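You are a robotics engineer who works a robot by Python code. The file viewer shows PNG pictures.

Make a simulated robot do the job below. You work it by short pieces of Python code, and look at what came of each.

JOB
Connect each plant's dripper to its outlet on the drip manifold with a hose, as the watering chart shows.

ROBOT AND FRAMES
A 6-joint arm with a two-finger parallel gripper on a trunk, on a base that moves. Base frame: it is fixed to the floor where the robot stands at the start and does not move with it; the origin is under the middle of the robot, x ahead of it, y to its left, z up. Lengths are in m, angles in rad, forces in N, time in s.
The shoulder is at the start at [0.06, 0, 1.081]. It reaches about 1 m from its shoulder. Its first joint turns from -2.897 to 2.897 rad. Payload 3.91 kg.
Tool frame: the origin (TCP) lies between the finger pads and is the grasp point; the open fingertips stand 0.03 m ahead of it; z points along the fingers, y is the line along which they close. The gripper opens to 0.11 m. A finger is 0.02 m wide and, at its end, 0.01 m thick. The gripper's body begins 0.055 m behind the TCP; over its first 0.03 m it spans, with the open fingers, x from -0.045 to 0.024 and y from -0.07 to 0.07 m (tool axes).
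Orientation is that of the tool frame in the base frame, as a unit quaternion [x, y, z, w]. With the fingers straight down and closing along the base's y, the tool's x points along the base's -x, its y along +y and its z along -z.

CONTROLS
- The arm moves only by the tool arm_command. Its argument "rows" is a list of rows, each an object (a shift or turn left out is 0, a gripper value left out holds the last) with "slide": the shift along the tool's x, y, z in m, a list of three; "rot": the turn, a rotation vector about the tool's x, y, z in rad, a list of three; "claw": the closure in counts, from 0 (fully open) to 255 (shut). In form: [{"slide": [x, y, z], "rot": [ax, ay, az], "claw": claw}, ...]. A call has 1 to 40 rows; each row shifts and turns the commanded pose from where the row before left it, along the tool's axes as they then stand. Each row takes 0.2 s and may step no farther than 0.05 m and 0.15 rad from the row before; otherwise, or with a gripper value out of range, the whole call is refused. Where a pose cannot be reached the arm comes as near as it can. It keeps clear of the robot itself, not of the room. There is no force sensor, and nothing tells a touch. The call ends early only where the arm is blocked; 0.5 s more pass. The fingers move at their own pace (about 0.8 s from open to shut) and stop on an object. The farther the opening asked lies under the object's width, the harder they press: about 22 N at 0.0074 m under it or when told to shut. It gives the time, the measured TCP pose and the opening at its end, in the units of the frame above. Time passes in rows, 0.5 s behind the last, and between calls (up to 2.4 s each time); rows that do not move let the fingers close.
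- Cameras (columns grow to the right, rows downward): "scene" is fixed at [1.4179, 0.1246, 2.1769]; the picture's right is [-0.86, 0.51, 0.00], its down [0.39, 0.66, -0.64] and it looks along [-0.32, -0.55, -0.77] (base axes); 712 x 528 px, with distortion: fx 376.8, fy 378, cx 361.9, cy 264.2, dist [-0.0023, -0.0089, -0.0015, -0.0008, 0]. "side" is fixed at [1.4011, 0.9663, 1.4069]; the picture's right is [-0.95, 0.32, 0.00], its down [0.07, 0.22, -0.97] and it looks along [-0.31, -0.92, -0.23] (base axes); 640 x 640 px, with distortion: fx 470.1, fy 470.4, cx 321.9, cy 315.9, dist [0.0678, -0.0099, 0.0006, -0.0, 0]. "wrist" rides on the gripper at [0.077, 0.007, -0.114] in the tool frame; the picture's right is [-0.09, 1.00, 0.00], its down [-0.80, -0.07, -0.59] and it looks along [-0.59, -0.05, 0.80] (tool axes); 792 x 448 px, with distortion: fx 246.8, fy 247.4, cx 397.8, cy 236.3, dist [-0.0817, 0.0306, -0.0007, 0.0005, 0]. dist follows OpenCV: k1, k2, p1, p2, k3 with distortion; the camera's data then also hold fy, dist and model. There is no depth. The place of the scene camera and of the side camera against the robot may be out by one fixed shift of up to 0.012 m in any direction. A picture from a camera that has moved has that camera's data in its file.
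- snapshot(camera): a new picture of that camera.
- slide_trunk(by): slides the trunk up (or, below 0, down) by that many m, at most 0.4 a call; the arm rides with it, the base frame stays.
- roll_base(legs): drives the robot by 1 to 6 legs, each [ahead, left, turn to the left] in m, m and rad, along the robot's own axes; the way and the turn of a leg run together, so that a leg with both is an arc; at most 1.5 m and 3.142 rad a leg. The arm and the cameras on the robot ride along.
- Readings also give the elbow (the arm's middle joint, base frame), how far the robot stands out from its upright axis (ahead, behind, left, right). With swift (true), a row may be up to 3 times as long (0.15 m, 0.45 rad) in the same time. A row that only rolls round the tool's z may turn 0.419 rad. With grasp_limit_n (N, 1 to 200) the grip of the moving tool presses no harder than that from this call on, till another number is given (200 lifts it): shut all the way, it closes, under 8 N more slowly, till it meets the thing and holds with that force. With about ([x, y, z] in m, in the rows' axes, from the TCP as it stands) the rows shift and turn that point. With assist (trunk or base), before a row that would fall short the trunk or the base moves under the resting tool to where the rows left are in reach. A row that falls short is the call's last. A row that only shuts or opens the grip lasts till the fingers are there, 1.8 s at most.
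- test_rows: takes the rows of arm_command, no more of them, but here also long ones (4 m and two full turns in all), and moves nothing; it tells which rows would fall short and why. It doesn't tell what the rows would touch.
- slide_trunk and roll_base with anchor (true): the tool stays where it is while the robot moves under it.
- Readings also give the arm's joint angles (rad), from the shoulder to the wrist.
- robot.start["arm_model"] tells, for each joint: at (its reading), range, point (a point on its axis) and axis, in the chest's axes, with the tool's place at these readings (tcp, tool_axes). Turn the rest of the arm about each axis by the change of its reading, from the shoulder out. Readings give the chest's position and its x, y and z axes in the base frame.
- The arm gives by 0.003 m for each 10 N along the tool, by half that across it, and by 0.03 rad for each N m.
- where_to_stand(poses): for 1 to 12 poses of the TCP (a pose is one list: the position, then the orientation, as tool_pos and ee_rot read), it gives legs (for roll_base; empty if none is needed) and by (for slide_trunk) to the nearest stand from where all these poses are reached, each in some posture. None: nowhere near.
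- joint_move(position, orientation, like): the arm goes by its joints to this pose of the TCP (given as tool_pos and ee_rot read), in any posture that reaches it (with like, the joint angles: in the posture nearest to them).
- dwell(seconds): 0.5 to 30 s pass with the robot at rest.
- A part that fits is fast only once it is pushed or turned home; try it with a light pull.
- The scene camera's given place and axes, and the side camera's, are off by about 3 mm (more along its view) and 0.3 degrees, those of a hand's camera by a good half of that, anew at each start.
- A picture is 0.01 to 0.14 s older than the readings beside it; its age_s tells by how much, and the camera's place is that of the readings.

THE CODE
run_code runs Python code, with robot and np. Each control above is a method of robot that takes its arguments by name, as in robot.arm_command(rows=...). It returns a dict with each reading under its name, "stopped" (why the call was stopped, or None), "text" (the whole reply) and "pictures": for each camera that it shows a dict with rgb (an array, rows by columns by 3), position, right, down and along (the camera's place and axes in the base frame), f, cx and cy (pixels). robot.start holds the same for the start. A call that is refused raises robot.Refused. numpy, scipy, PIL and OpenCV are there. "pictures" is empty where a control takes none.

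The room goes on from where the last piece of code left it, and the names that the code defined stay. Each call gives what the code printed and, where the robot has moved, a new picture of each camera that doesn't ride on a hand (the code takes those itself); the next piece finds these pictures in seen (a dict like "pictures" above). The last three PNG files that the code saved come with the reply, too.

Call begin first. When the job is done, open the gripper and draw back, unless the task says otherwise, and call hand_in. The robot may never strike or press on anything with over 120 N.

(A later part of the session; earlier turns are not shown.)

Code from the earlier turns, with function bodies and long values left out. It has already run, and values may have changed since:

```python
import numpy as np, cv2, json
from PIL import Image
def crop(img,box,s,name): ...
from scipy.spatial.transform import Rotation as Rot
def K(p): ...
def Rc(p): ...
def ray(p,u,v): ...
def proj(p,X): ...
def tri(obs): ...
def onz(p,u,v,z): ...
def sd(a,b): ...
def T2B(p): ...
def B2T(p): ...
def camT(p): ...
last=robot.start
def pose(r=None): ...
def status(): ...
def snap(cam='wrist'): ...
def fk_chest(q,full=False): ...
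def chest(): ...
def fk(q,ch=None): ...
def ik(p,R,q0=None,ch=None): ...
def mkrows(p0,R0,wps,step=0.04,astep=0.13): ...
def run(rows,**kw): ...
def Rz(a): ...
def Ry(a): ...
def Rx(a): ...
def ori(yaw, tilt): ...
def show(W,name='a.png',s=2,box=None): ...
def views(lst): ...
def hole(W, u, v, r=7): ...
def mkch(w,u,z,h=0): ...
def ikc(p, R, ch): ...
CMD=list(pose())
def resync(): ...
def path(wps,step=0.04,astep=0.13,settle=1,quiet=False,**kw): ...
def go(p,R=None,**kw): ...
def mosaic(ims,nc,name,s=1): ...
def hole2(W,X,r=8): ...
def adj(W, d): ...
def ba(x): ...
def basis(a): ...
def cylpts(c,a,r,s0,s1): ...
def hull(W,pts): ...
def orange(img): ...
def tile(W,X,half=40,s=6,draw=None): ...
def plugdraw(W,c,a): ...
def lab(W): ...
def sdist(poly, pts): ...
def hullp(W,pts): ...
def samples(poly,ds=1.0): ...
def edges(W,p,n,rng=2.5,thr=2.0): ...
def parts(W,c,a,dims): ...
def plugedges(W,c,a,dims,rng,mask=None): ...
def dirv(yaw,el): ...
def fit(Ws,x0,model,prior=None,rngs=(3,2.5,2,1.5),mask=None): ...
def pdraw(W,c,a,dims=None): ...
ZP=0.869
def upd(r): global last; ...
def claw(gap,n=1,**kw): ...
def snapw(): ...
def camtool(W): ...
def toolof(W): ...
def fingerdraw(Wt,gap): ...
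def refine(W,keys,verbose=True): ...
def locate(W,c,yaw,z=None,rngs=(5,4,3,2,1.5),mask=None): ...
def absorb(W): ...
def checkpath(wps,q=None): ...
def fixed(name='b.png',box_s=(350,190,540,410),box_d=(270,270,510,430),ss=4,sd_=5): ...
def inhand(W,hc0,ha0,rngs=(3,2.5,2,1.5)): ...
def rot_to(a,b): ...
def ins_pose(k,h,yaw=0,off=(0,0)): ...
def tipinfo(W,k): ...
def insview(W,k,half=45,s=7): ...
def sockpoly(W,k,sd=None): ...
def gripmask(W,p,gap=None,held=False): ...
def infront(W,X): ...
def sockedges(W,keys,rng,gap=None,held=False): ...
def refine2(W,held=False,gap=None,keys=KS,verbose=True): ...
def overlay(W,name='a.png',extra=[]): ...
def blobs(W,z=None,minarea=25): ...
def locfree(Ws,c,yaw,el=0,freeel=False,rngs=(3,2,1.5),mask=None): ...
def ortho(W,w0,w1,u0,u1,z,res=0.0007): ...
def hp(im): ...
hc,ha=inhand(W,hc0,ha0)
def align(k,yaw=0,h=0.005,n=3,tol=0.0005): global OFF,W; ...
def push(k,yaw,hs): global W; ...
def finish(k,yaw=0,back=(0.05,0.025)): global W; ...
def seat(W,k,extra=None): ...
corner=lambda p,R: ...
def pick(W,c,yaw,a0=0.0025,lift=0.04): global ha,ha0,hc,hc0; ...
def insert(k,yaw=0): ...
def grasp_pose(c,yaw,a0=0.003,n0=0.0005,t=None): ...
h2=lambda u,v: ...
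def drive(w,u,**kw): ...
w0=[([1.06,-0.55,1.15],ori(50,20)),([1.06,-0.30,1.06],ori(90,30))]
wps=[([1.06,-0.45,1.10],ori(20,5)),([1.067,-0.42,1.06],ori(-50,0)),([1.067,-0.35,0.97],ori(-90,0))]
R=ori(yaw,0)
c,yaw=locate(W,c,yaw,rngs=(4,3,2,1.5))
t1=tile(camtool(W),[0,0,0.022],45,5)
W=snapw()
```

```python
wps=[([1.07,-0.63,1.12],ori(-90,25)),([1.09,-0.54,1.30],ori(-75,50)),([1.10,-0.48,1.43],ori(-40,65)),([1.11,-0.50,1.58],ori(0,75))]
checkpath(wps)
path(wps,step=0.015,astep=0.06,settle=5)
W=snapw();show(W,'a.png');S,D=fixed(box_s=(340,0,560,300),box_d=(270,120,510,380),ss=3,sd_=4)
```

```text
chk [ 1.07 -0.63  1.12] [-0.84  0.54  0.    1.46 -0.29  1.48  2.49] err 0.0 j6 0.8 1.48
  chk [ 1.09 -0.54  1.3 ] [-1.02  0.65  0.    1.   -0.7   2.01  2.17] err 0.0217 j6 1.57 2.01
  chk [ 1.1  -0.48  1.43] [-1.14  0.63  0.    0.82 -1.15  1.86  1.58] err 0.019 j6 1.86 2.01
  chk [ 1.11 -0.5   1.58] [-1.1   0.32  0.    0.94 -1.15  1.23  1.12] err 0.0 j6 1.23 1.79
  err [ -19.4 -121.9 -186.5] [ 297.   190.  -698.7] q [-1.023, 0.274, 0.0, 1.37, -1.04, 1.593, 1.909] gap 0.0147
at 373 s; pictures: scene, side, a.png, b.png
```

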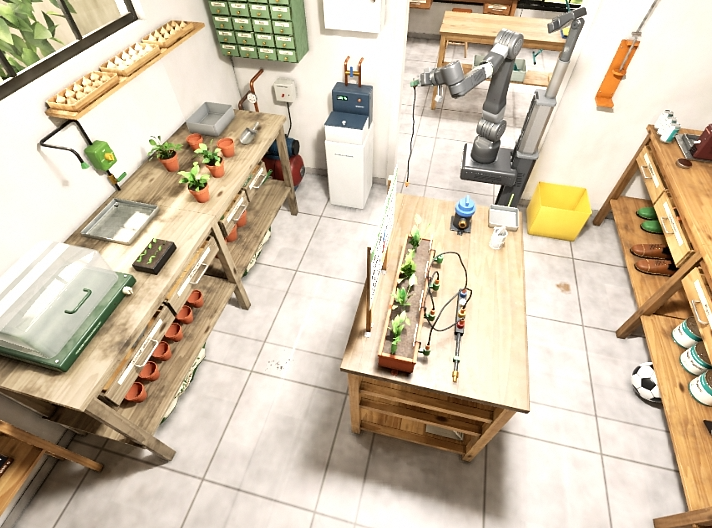

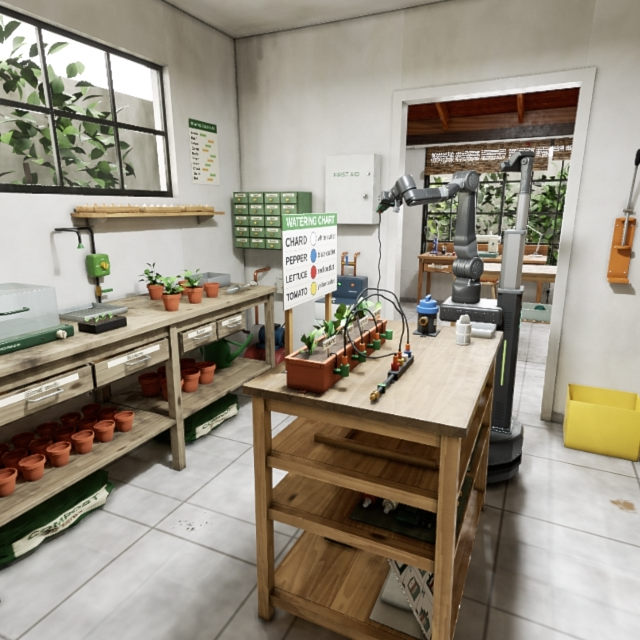

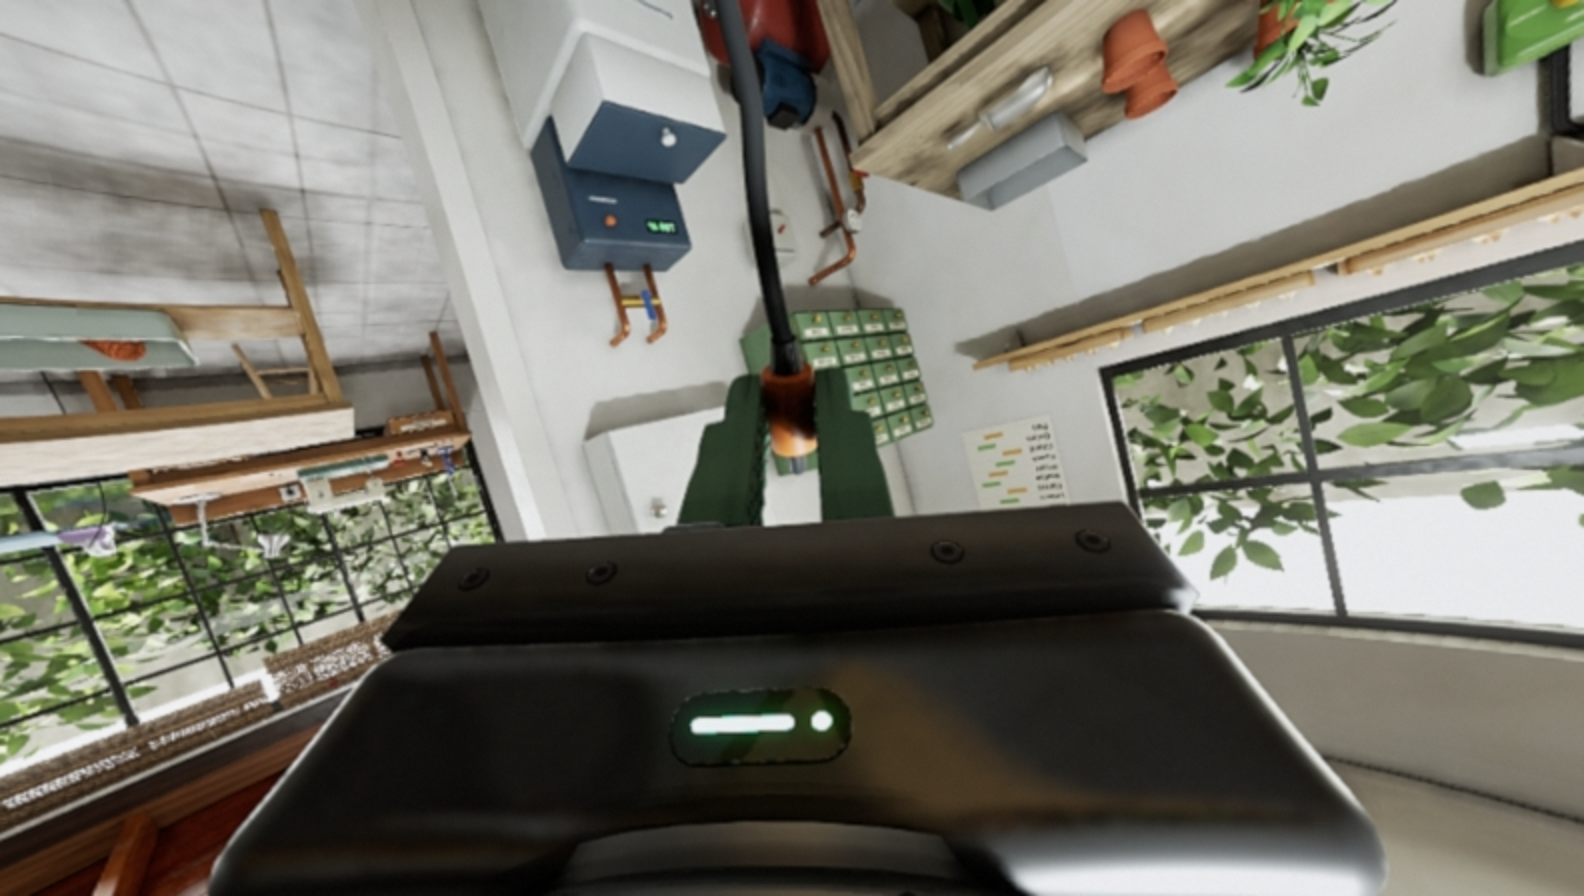

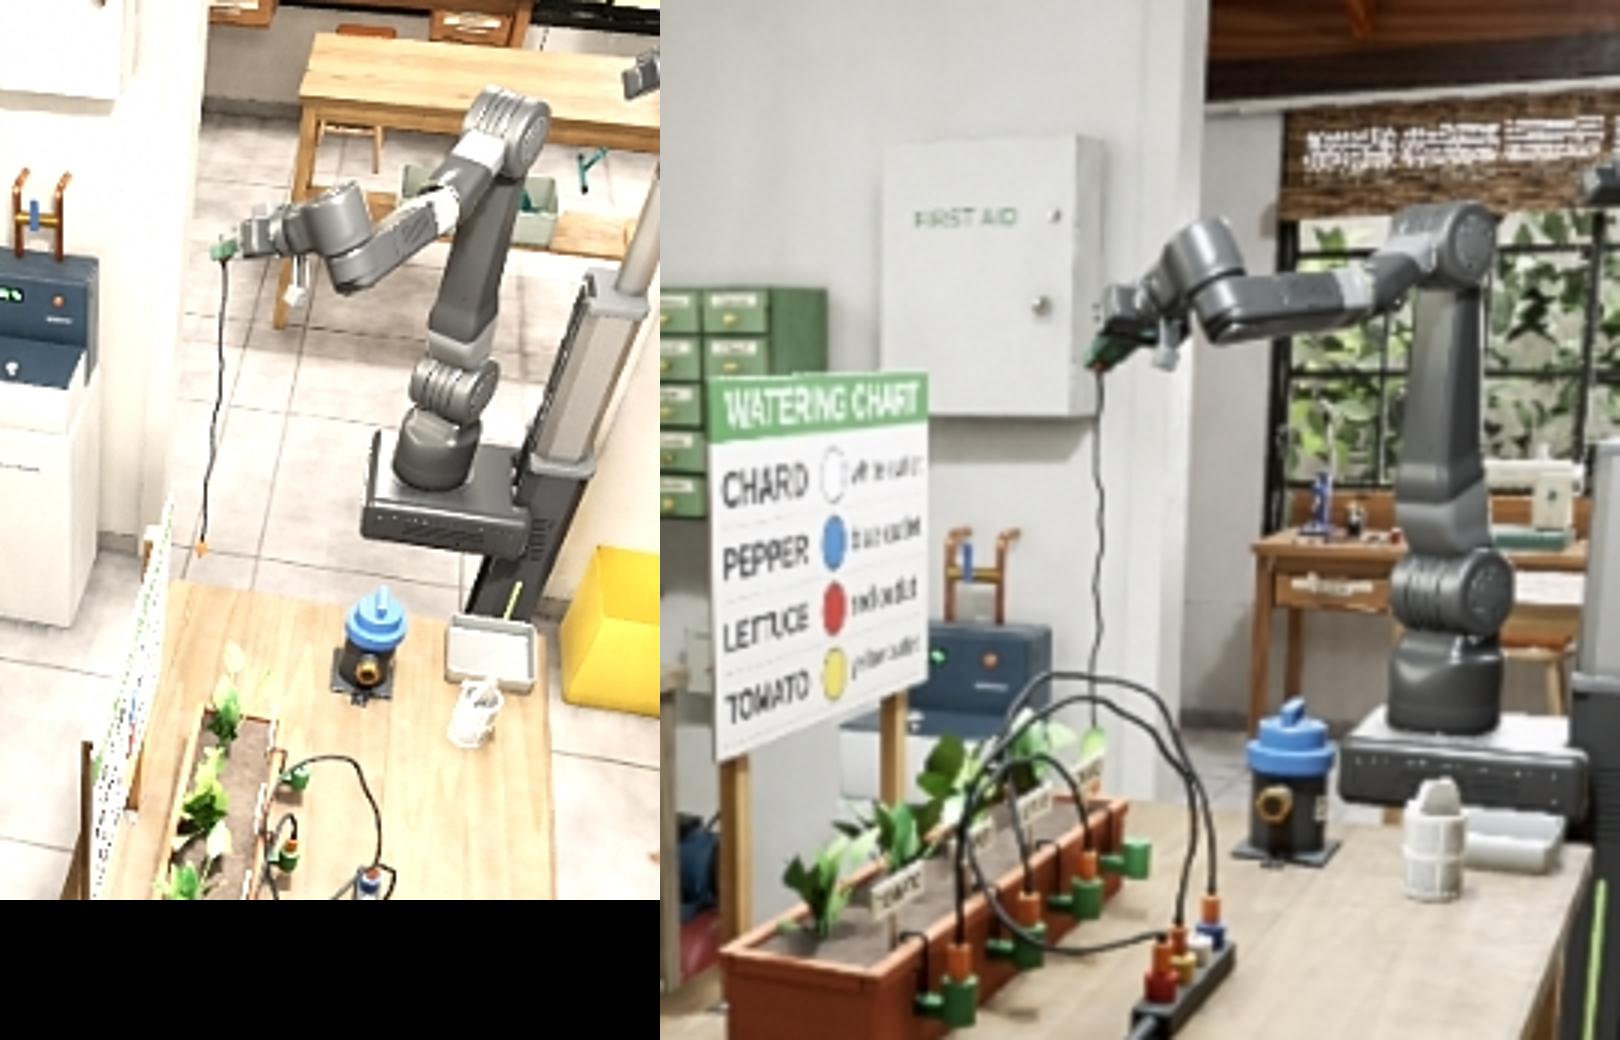

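```python
resync()
def checkpath(wps,q=None,verbose=True):
    q=np.array(last['joint angles']);p,R=CMD[0],CMD[1];worst=0
    for p1,R1 in [w[:2] for w in wps]:
        rv=Rot.from_matrix(R.T@R1).as_rotvec();mx=0;m6=9;mq=0
        n=2 if np.linalg.norm(np.array(p1)-p)<0.03 and np.linalg.norm(rv)<0.1 else 9
        for t in np.linspace(0,1,n)[1:]:
            q1,e=ik(p+(np.array(p1)-p)*t,R@Rot.from_rotvec(rv*t).as_matrix(),q);mx=max(mx,e);m6=min(m6,q1[5]);mq=max(mq,q1[5]);q=q1
        p,R=np.array(p1,float),R1;worst=max(worst,mx,0.01*(mq>1.985))
        if verbose: print('  chk',np.round(p,3),np.round(q,2),'err',round(mx,4),'j6',round(m6,2),round(mq,2))
    return worst
def path(wps,step=0.04,astep=0.13,settle=1,quiet=False,**kw):
    if checkpath(wps,verbose=False)>0.001: checkpath(wps);raise RuntimeError('path not reachable')
    rows=mkrows(CMD[0],CMD[1],wps,step,astep)+[{'slide':[0,0,0]}]*settle
    for i in range(0,len(rows),40):
        r=upd(robot.arm_command(rows=rows[i:i+40],**kw))
        for row in rows[i:i+40]:
            CMD[0]=CMD[0]+CMD[1]@np.array(row['slide']);CMD[1]=CMD[1]@Rot.from_rotvec(row.get('rot',[0,0,0])).as_matrix()
        p1,R1=pose();e=p1-CMD[0];er=Rot.from_matrix(R1@CMD[1].T).as_rotvec()
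        if r.get('stopped') or np.linalg.norm(e)>0.016 or np.linalg.norm(er)>0.05:
            print(r['text']);resync();raise RuntimeError('fell short')
    if not quiet: print('  err',np.round(e*1000,1),np.round(er*1000,1),'q',last['joint angles'],'gap',last['finger_gap'])
wps=[([1.11,-0.66,1.50],ori(-20,70)),([1.12,-0.70,1.58],ori(-10,72))]
checkpath(wps);path(wps,step=0.015,astep=0.06,settle=3)
drive(0.08,-0.87)
S,D=fixed(box_s=(400,0,660,330),box_d=(370,100,640,420),ss=3,sd_=3)
```

```text
chk [ 1.11 -0.66  1.5 ] [-0.93  0.12  0.    1.34 -1.18  1.34  1.37] err 0.0 j6 1.34 1.57
  chk [ 1.12 -0.7   1.58] [-0.82  0.04  0.    1.2  -1.05  1.17  1.04] err 0.0 j6 1.17 1.32
  err [-0.4 -0.2 -1. ] [ 2.4 -4.2  2. ] q [-0.819, 0.038, 0.0, 1.208, -1.052, 1.166, 1.051] gap 0.0146
t 381.9 p [ 0.5691 -0.7007  1.5796] x [-0.3009  0.058  -0.9519] y [0.1805 0.9836 0.0029] z [ 0.9364 -0.171  -0.3064] gap 0.0146 q [-0.819, 0.04, 0.0, 1.208, -1.052, 1.164, 1.051] base [ 0.0859 -0.8699] -0.002 chest z 1.0912
at 384 s; pictures: scene, side, b.png
```

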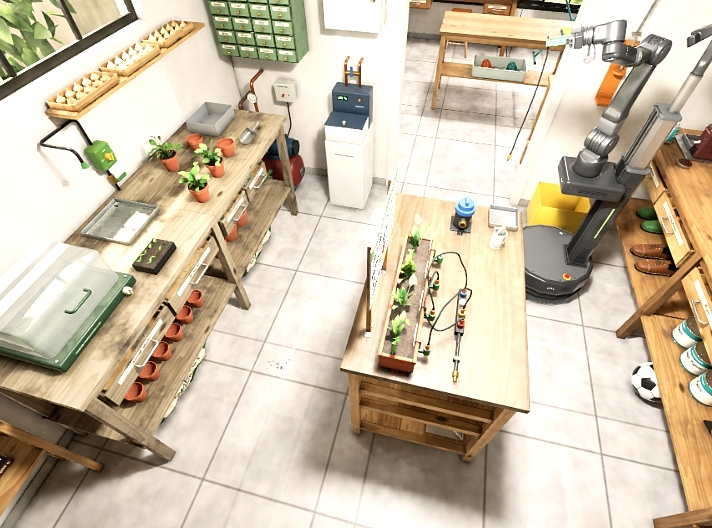

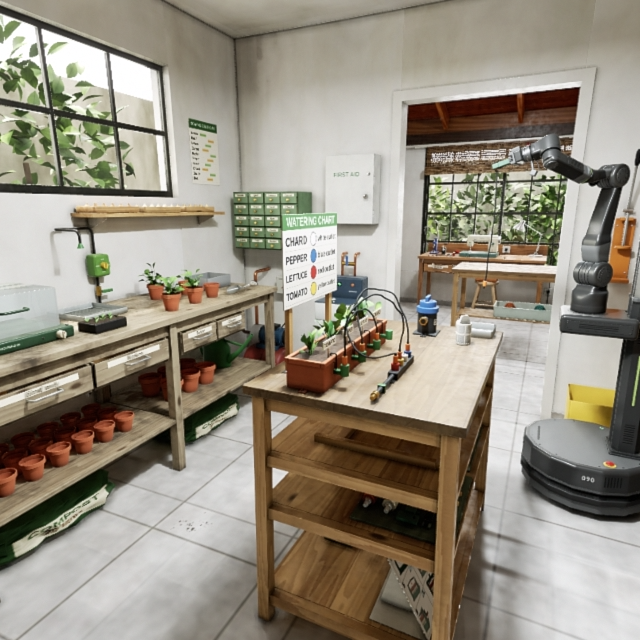

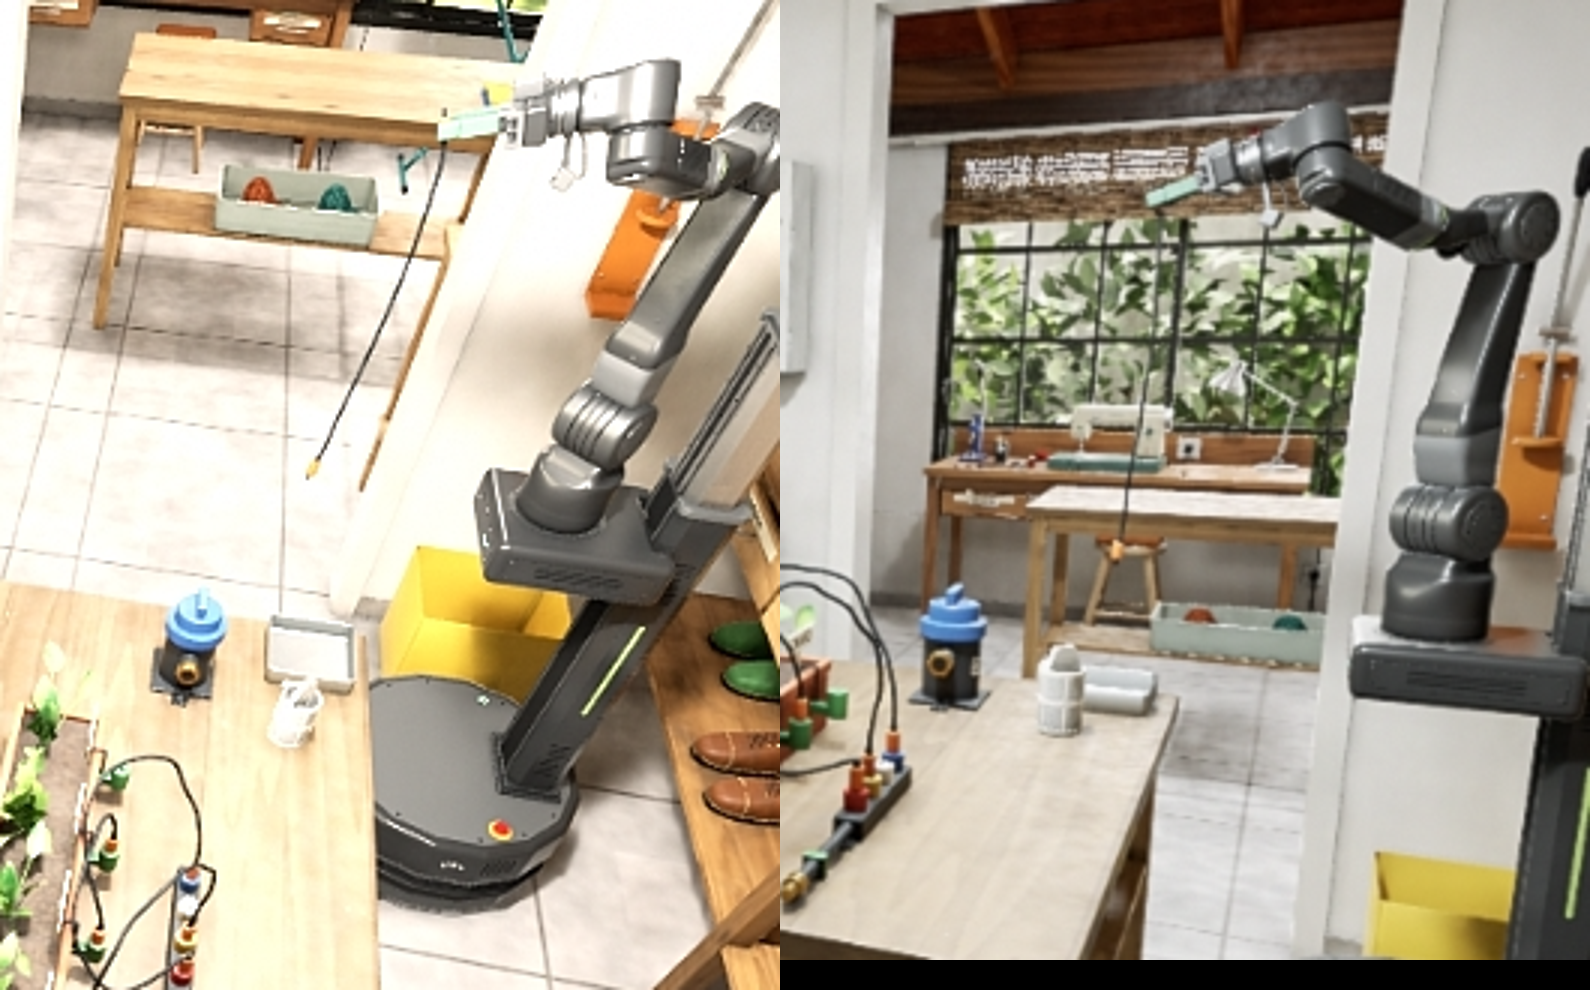

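```python
upd(robot.dwell(seconds=5))
drive(0.07,0.10)
upd(robot.dwell(seconds=8))
S,D=fixed(box_s=(400,100,660,430),box_d=(370,100,640,440),ss=3,sd_=3)
wps=[([0.59,0.40,1.47],ori(-15,65)),([0.595,0.385,1.41],ori(-25,60)),([0.60,0.30,1.34],ori(-45,50)),([0.605,0.17,1.22],ori(-70,35)),([0.61,0.03,1.07],ori(-90,18)),([0.61,-0.08,0.93],ori(-90,3)),([0.61,-0.085,0.892],ori(-90,0))]
checkpath(wps)
```

```text
t 395.9 p [0.5564 0.2898 1.5794] x [-0.3013  0.0611 -0.9516] y [0.1834 0.983  0.005 ] z [ 0.9357 -0.173  -0.3074] gap 0.0146 q [-0.817, 0.04, 0.0, 1.208, -1.052, 1.164, 1.051] base [0.0693 0.1262] -0.007 chest z 1.0901
  chk [0.59 0.4  1.47] [-0.93  0.28  0.    1.21 -1.08  1.27  1.32] err 0.0 j6 1.18 1.27
  chk [0.595 0.385 1.41 ] [-0.91  0.33  0.    1.26 -1.04  1.36  1.47] err 0.0 j6 1.28 1.36
  chk [0.6  0.3  1.34] [-0.77  0.35  0.    1.33 -0.88  1.48  1.64] err 0.0 j6 1.38 1.48
  chk [0.605 0.17  1.22 ] [-0.46  0.39  0.    1.48 -0.62  1.39  1.83] err 0.0 j6 1.39 1.48
  chk [0.61 0.03 1.07] [-0.07  0.56  0.    1.57 -0.36  1.05  1.82] err 0.0 j6 1.05 1.34
  chk [ 0.61 -0.08  0.93] [ 0.25  0.83  0.    1.5  -0.07  0.8   1.36] err 0.0 j6 0.8 1.01
  chk [ 0.61  -0.085  0.892] [ 0.28  0.91  0.    1.47 -0.    0.76  1.28] err 0.0 j6 0.76 0.79
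at 404 s; pictures: scene, side, b.png
```

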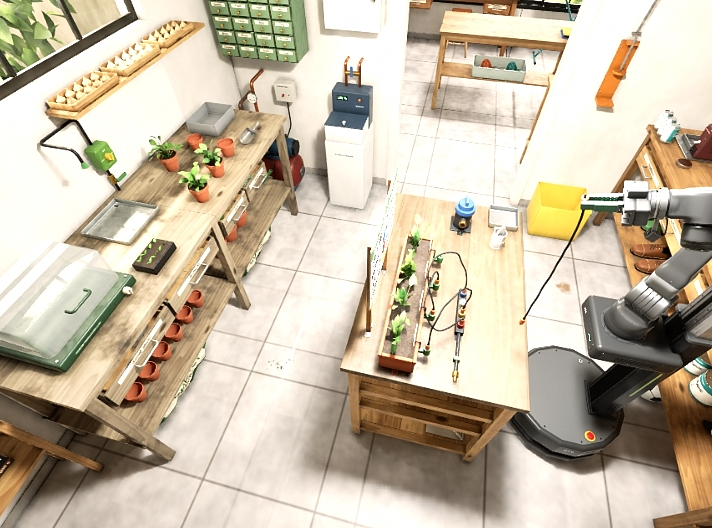

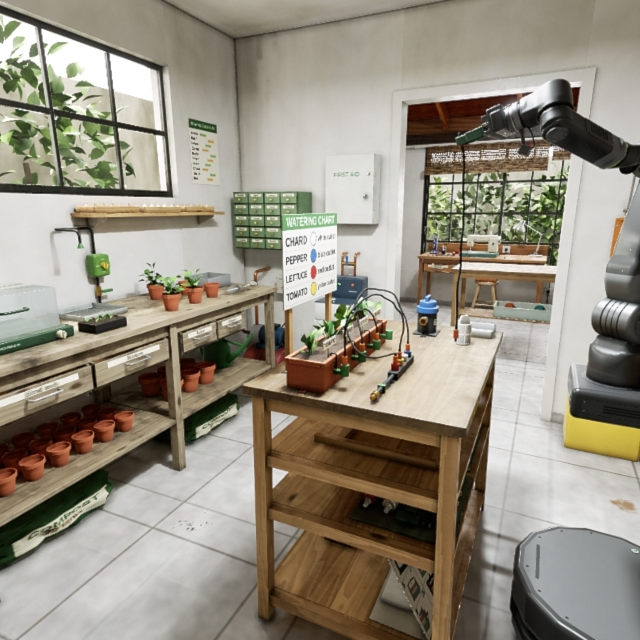

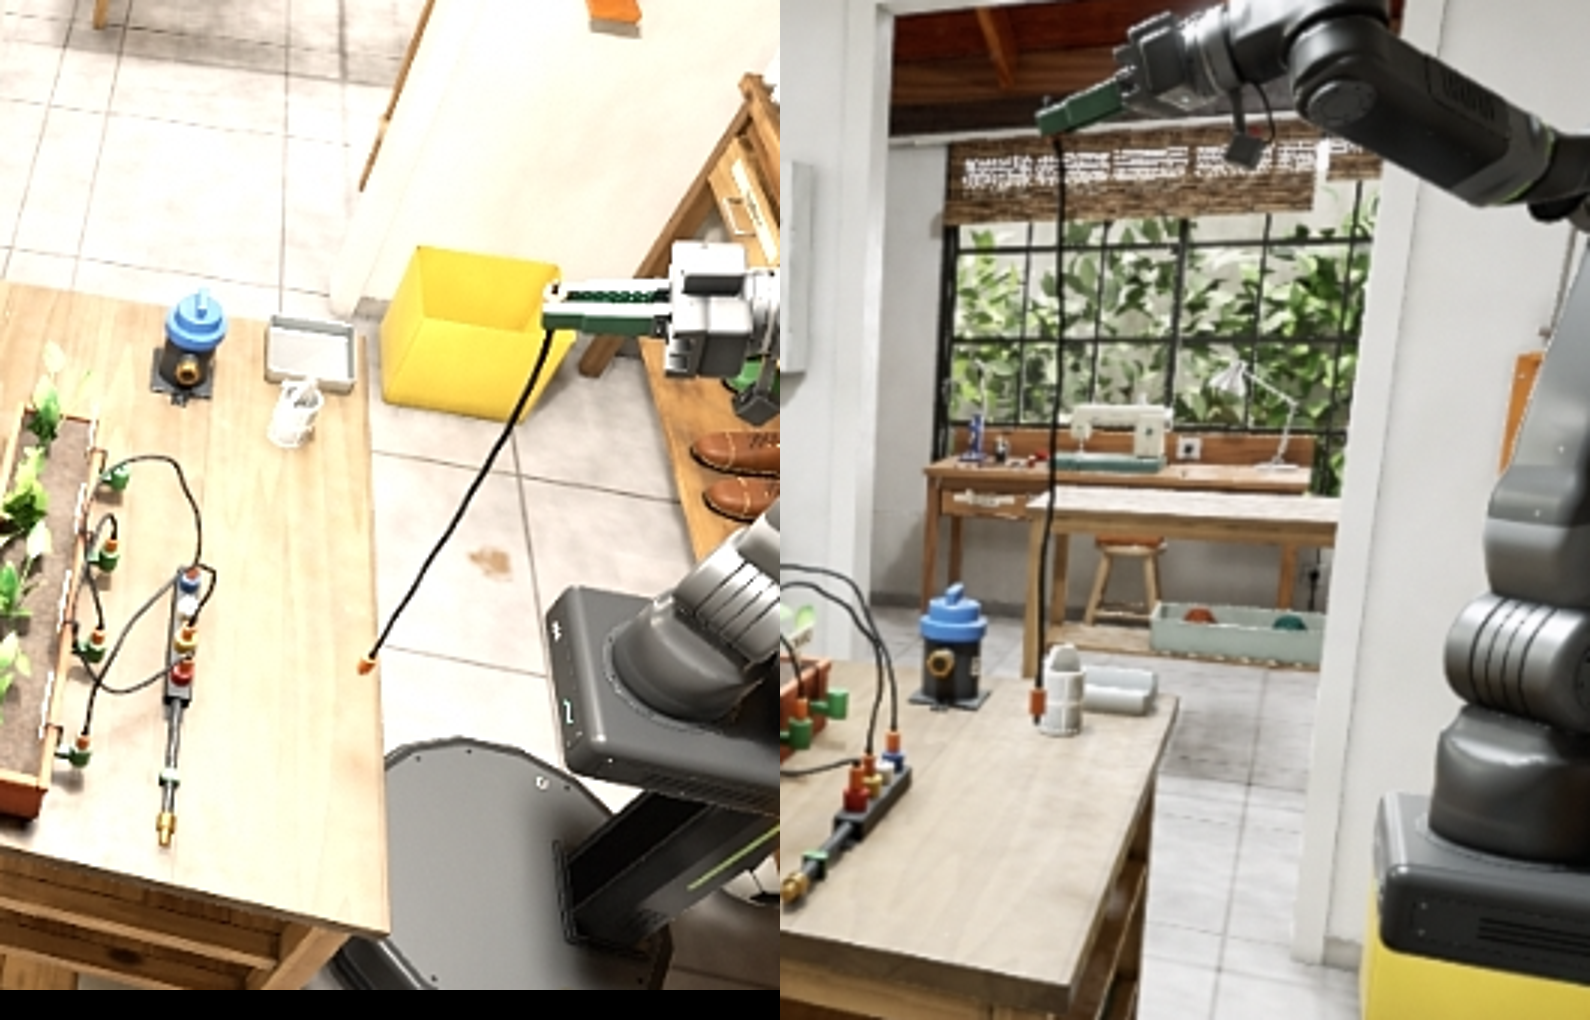

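```python
wps=[([0.59,0.41,1.50],ori(-15,68)),([0.595,0.42,1.44],ori(-25,65)),([0.60,0.33,1.405],ori(-40,58)),([0.605,0.17,1.31],ori(-62,45))]
checkpath(wps);path(wps,step=0.012,astep=0.06,settle=2)
S,D=fixed('a.png',box_s=(400,100,660,430),box_d=(370,150,640,440),ss=3,sd_=3)
wps=[([0.61,0.02,1.15],ori(-85,28)),([0.61,-0.07,0.98],ori(-90,8))]
checkpath(wps);path(wps,step=0.015,astep=0.06,settle=2)
S,D=fixed()
```

```text
chk [0.59 0.41 1.5 ] [-0.95  0.3   0.    1.13 -1.12  1.29  1.29] err 0.0 j6 1.18 1.29
  chk [0.595 0.42  1.44 ] [-0.96  0.39  0.    1.15 -1.12  1.42  1.47] err 0.0 j6 1.31 1.42
  chk [0.6   0.33  1.405] [-0.83  0.35  0.    1.23 -1.01  1.53  1.55] err 0.0 j6 1.44 1.53
  chk [0.605 0.17  1.31 ] [-0.51  0.31  0.    1.41 -0.79  1.47  1.69] err 0.0 j6 1.47 1.53
  err [ 1.2 -0.6 -0.1] [ 3.4 -3.4 -3. ] q [-0.51, 0.311, 0.0, 1.417, -0.791, 1.466, 1.698] gap 0.0147
  chk [0.61 0.02 1.15] [-0.11  0.47  0.    1.54 -0.53  1.2   1.79] err 0.0 j6 1.2 1.44
  chk [ 0.61 -0.07  0.98] [ 0.2   0.74  0.    1.53 -0.18  0.86  1.48] err 0.0 j6 0.86 1.14
  err [-0.1 -0.9  0.6] [-0.2 -1.8 -3.7] q [0.202, 0.731, 0.0, 1.531, -0.182, 0.857, 1.484] gap 0.0147
at 424 s; pictures: scene, side, a.png, b.png
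```

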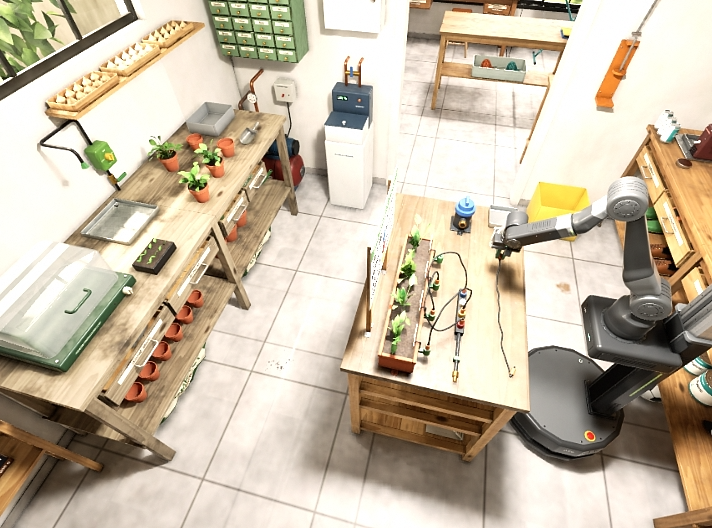

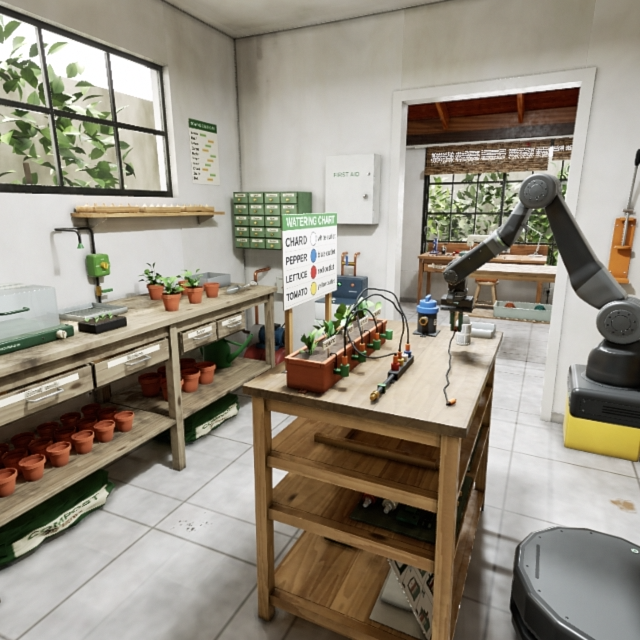

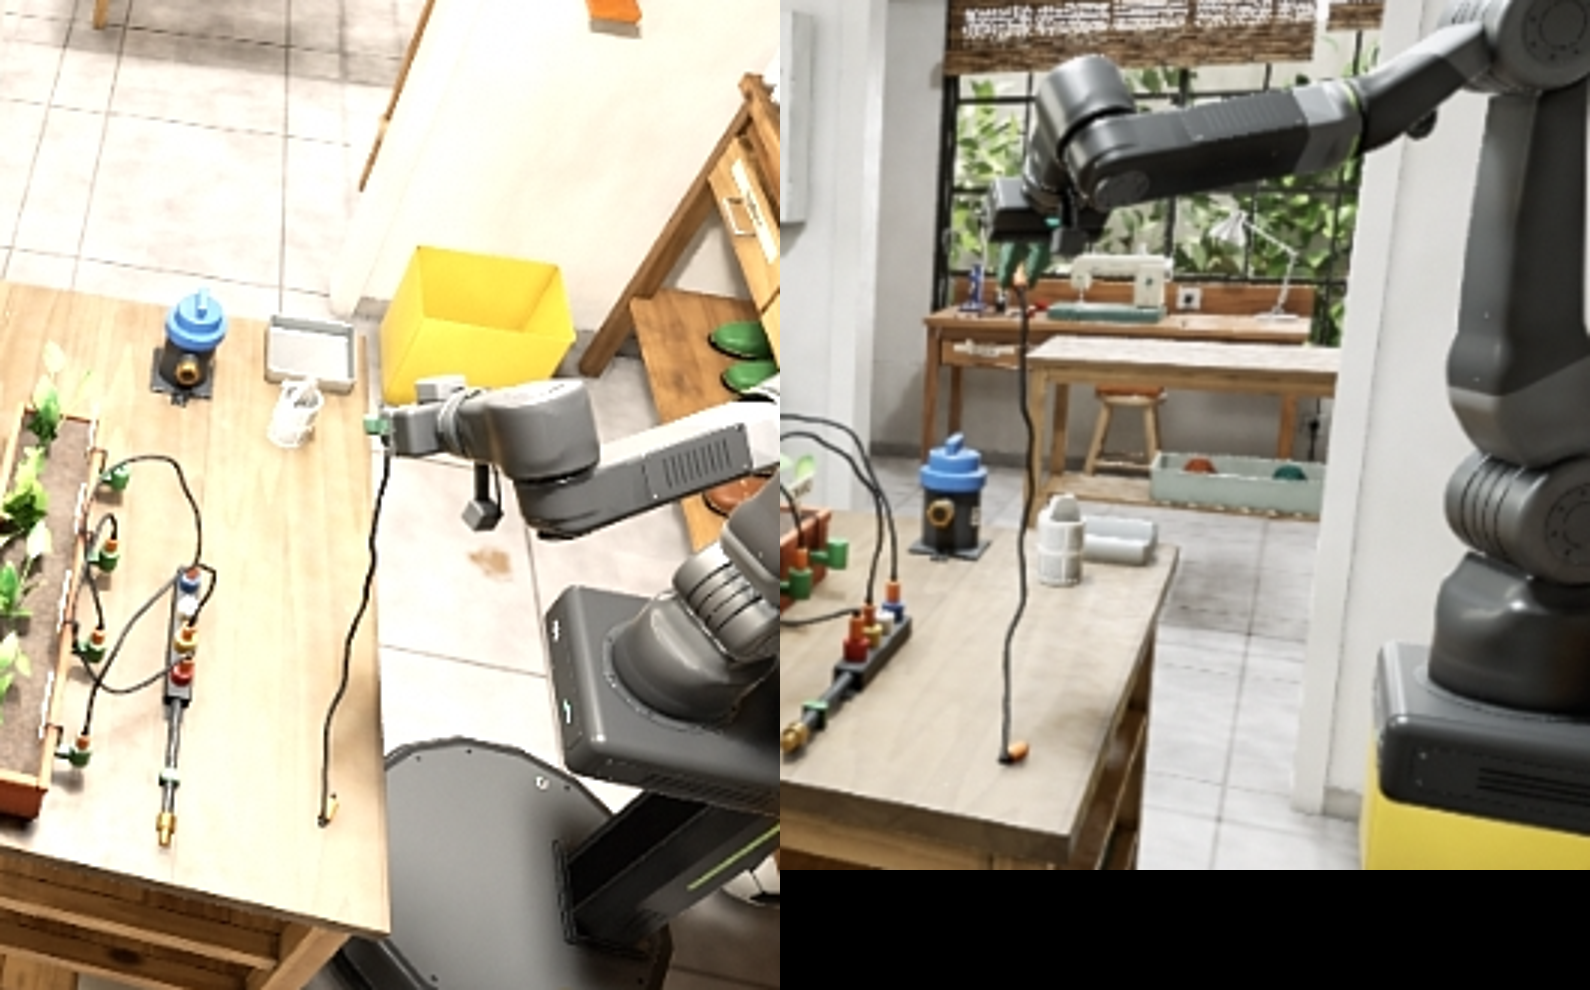

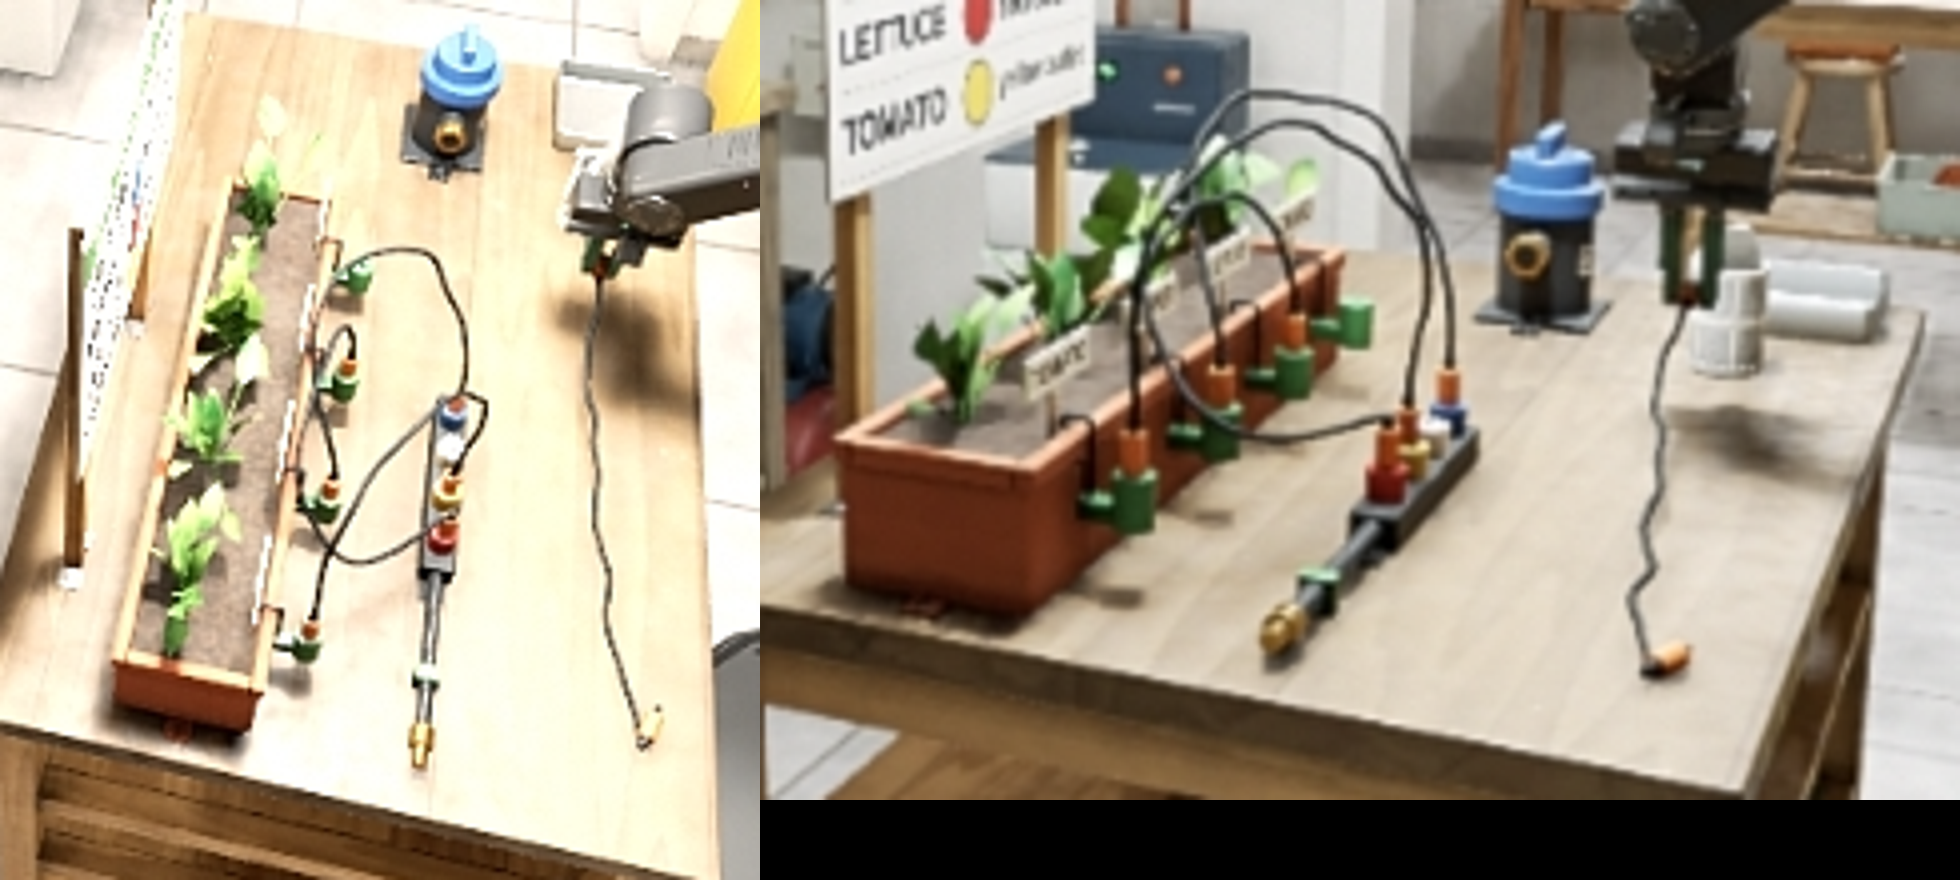

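```python
wps=[([0.61,0.03,1.17],ori(-85,28)),([0.61,0.17,1.33],ori(-62,45)),([0.615,0.30,1.43],ori(-42,57)),([0.62,0.40,1.48],ori(-25,65))]
checkpath(wps);path(wps,step=0.015,astep=0.06,settle=5)
upd(robot.dwell(seconds=3))
S,D=fixed(box_s=(450,280,580,430),box_d=(380,300,500,430),ss=6,sd_=7)
```

```text
chk [0.61 0.03 1.17] [-0.13  0.44  0.    1.5  -0.52  1.26  1.79] err 0.0 j6 0.89 1.26
  chk [0.61 0.17 1.33] [-0.51  0.32  0.    1.35 -0.79  1.51  1.65] err 0.0 j6 1.29 1.51
  chk [0.615 0.3   1.43 ] [-0.77  0.35  0.    1.15 -0.99  1.55  1.47] err 0.0 j6 1.52 1.55
  chk [0.62 0.4  1.48] [-0.9   0.4   0.    1.02 -1.1   1.42  1.33] err 0.0 j6 1.42 1.54
  err [0.1 0.5 1.2] [-4.8 -0.6 -6.5] q [-0.902, 0.401, 0.0, 1.018, -1.101, 1.426, 1.33] gap 0.0146
at 440 s; pictures: scene, side, b.png
```

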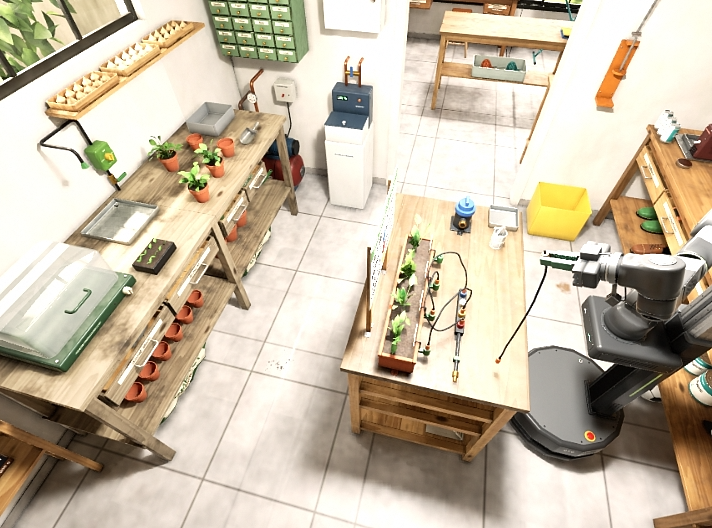

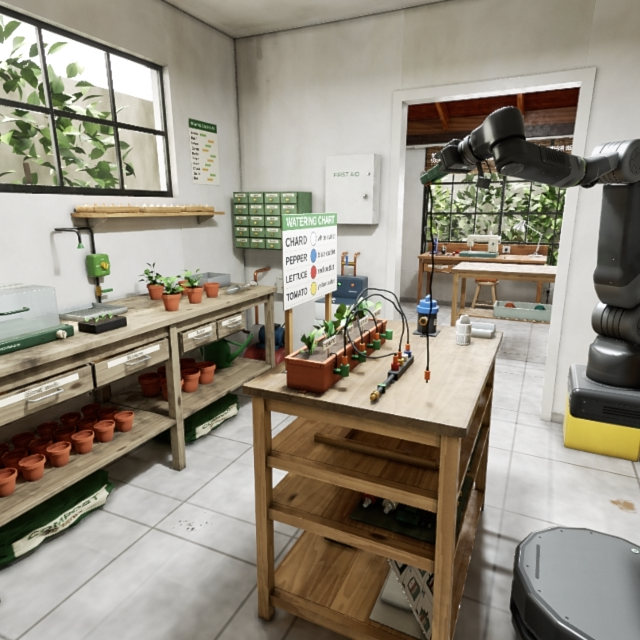

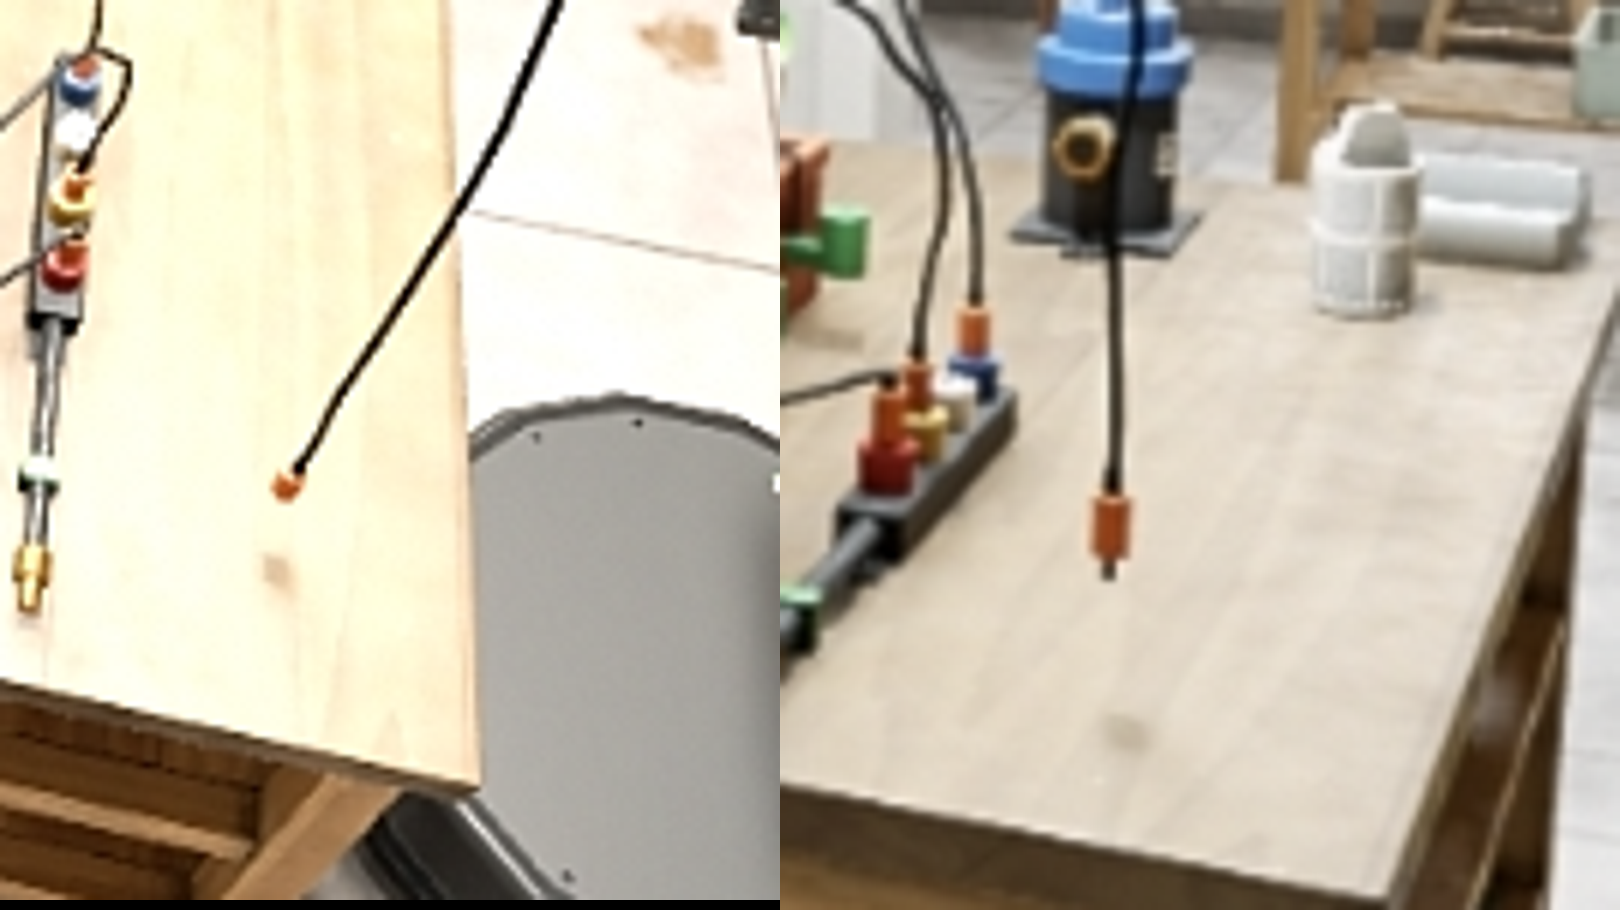

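```python
import inspect
print(status())
```

```text
t 440.0 p [0.6201 0.4005 1.4812] x [-0.3813  0.1768 -0.9074] y [ 0.4285  0.9035 -0.0041] z [ 0.8191 -0.3904 -0.4203] gap 0.0146 q [-0.902, 0.401, 0.0, 1.018, -1.101, 1.426, 1.33] base [0.0694 0.1261] -0.007 chest z 1.0908
None
at 440 s; pictures: none, as the robot has not moved
```

```python
S,D=fixed('b.png',box_s=(280,120,560,420),box_d=(170,170,520,450),ss=3,sd_=3)
W=snapw();show(W,'a.png')
print(hc,ha)
```

```text
[ 0.0002 -0.0003  0.0271] [0.7407 0.     0.6719]
at 440 s; pictures: b.png, a.png
```

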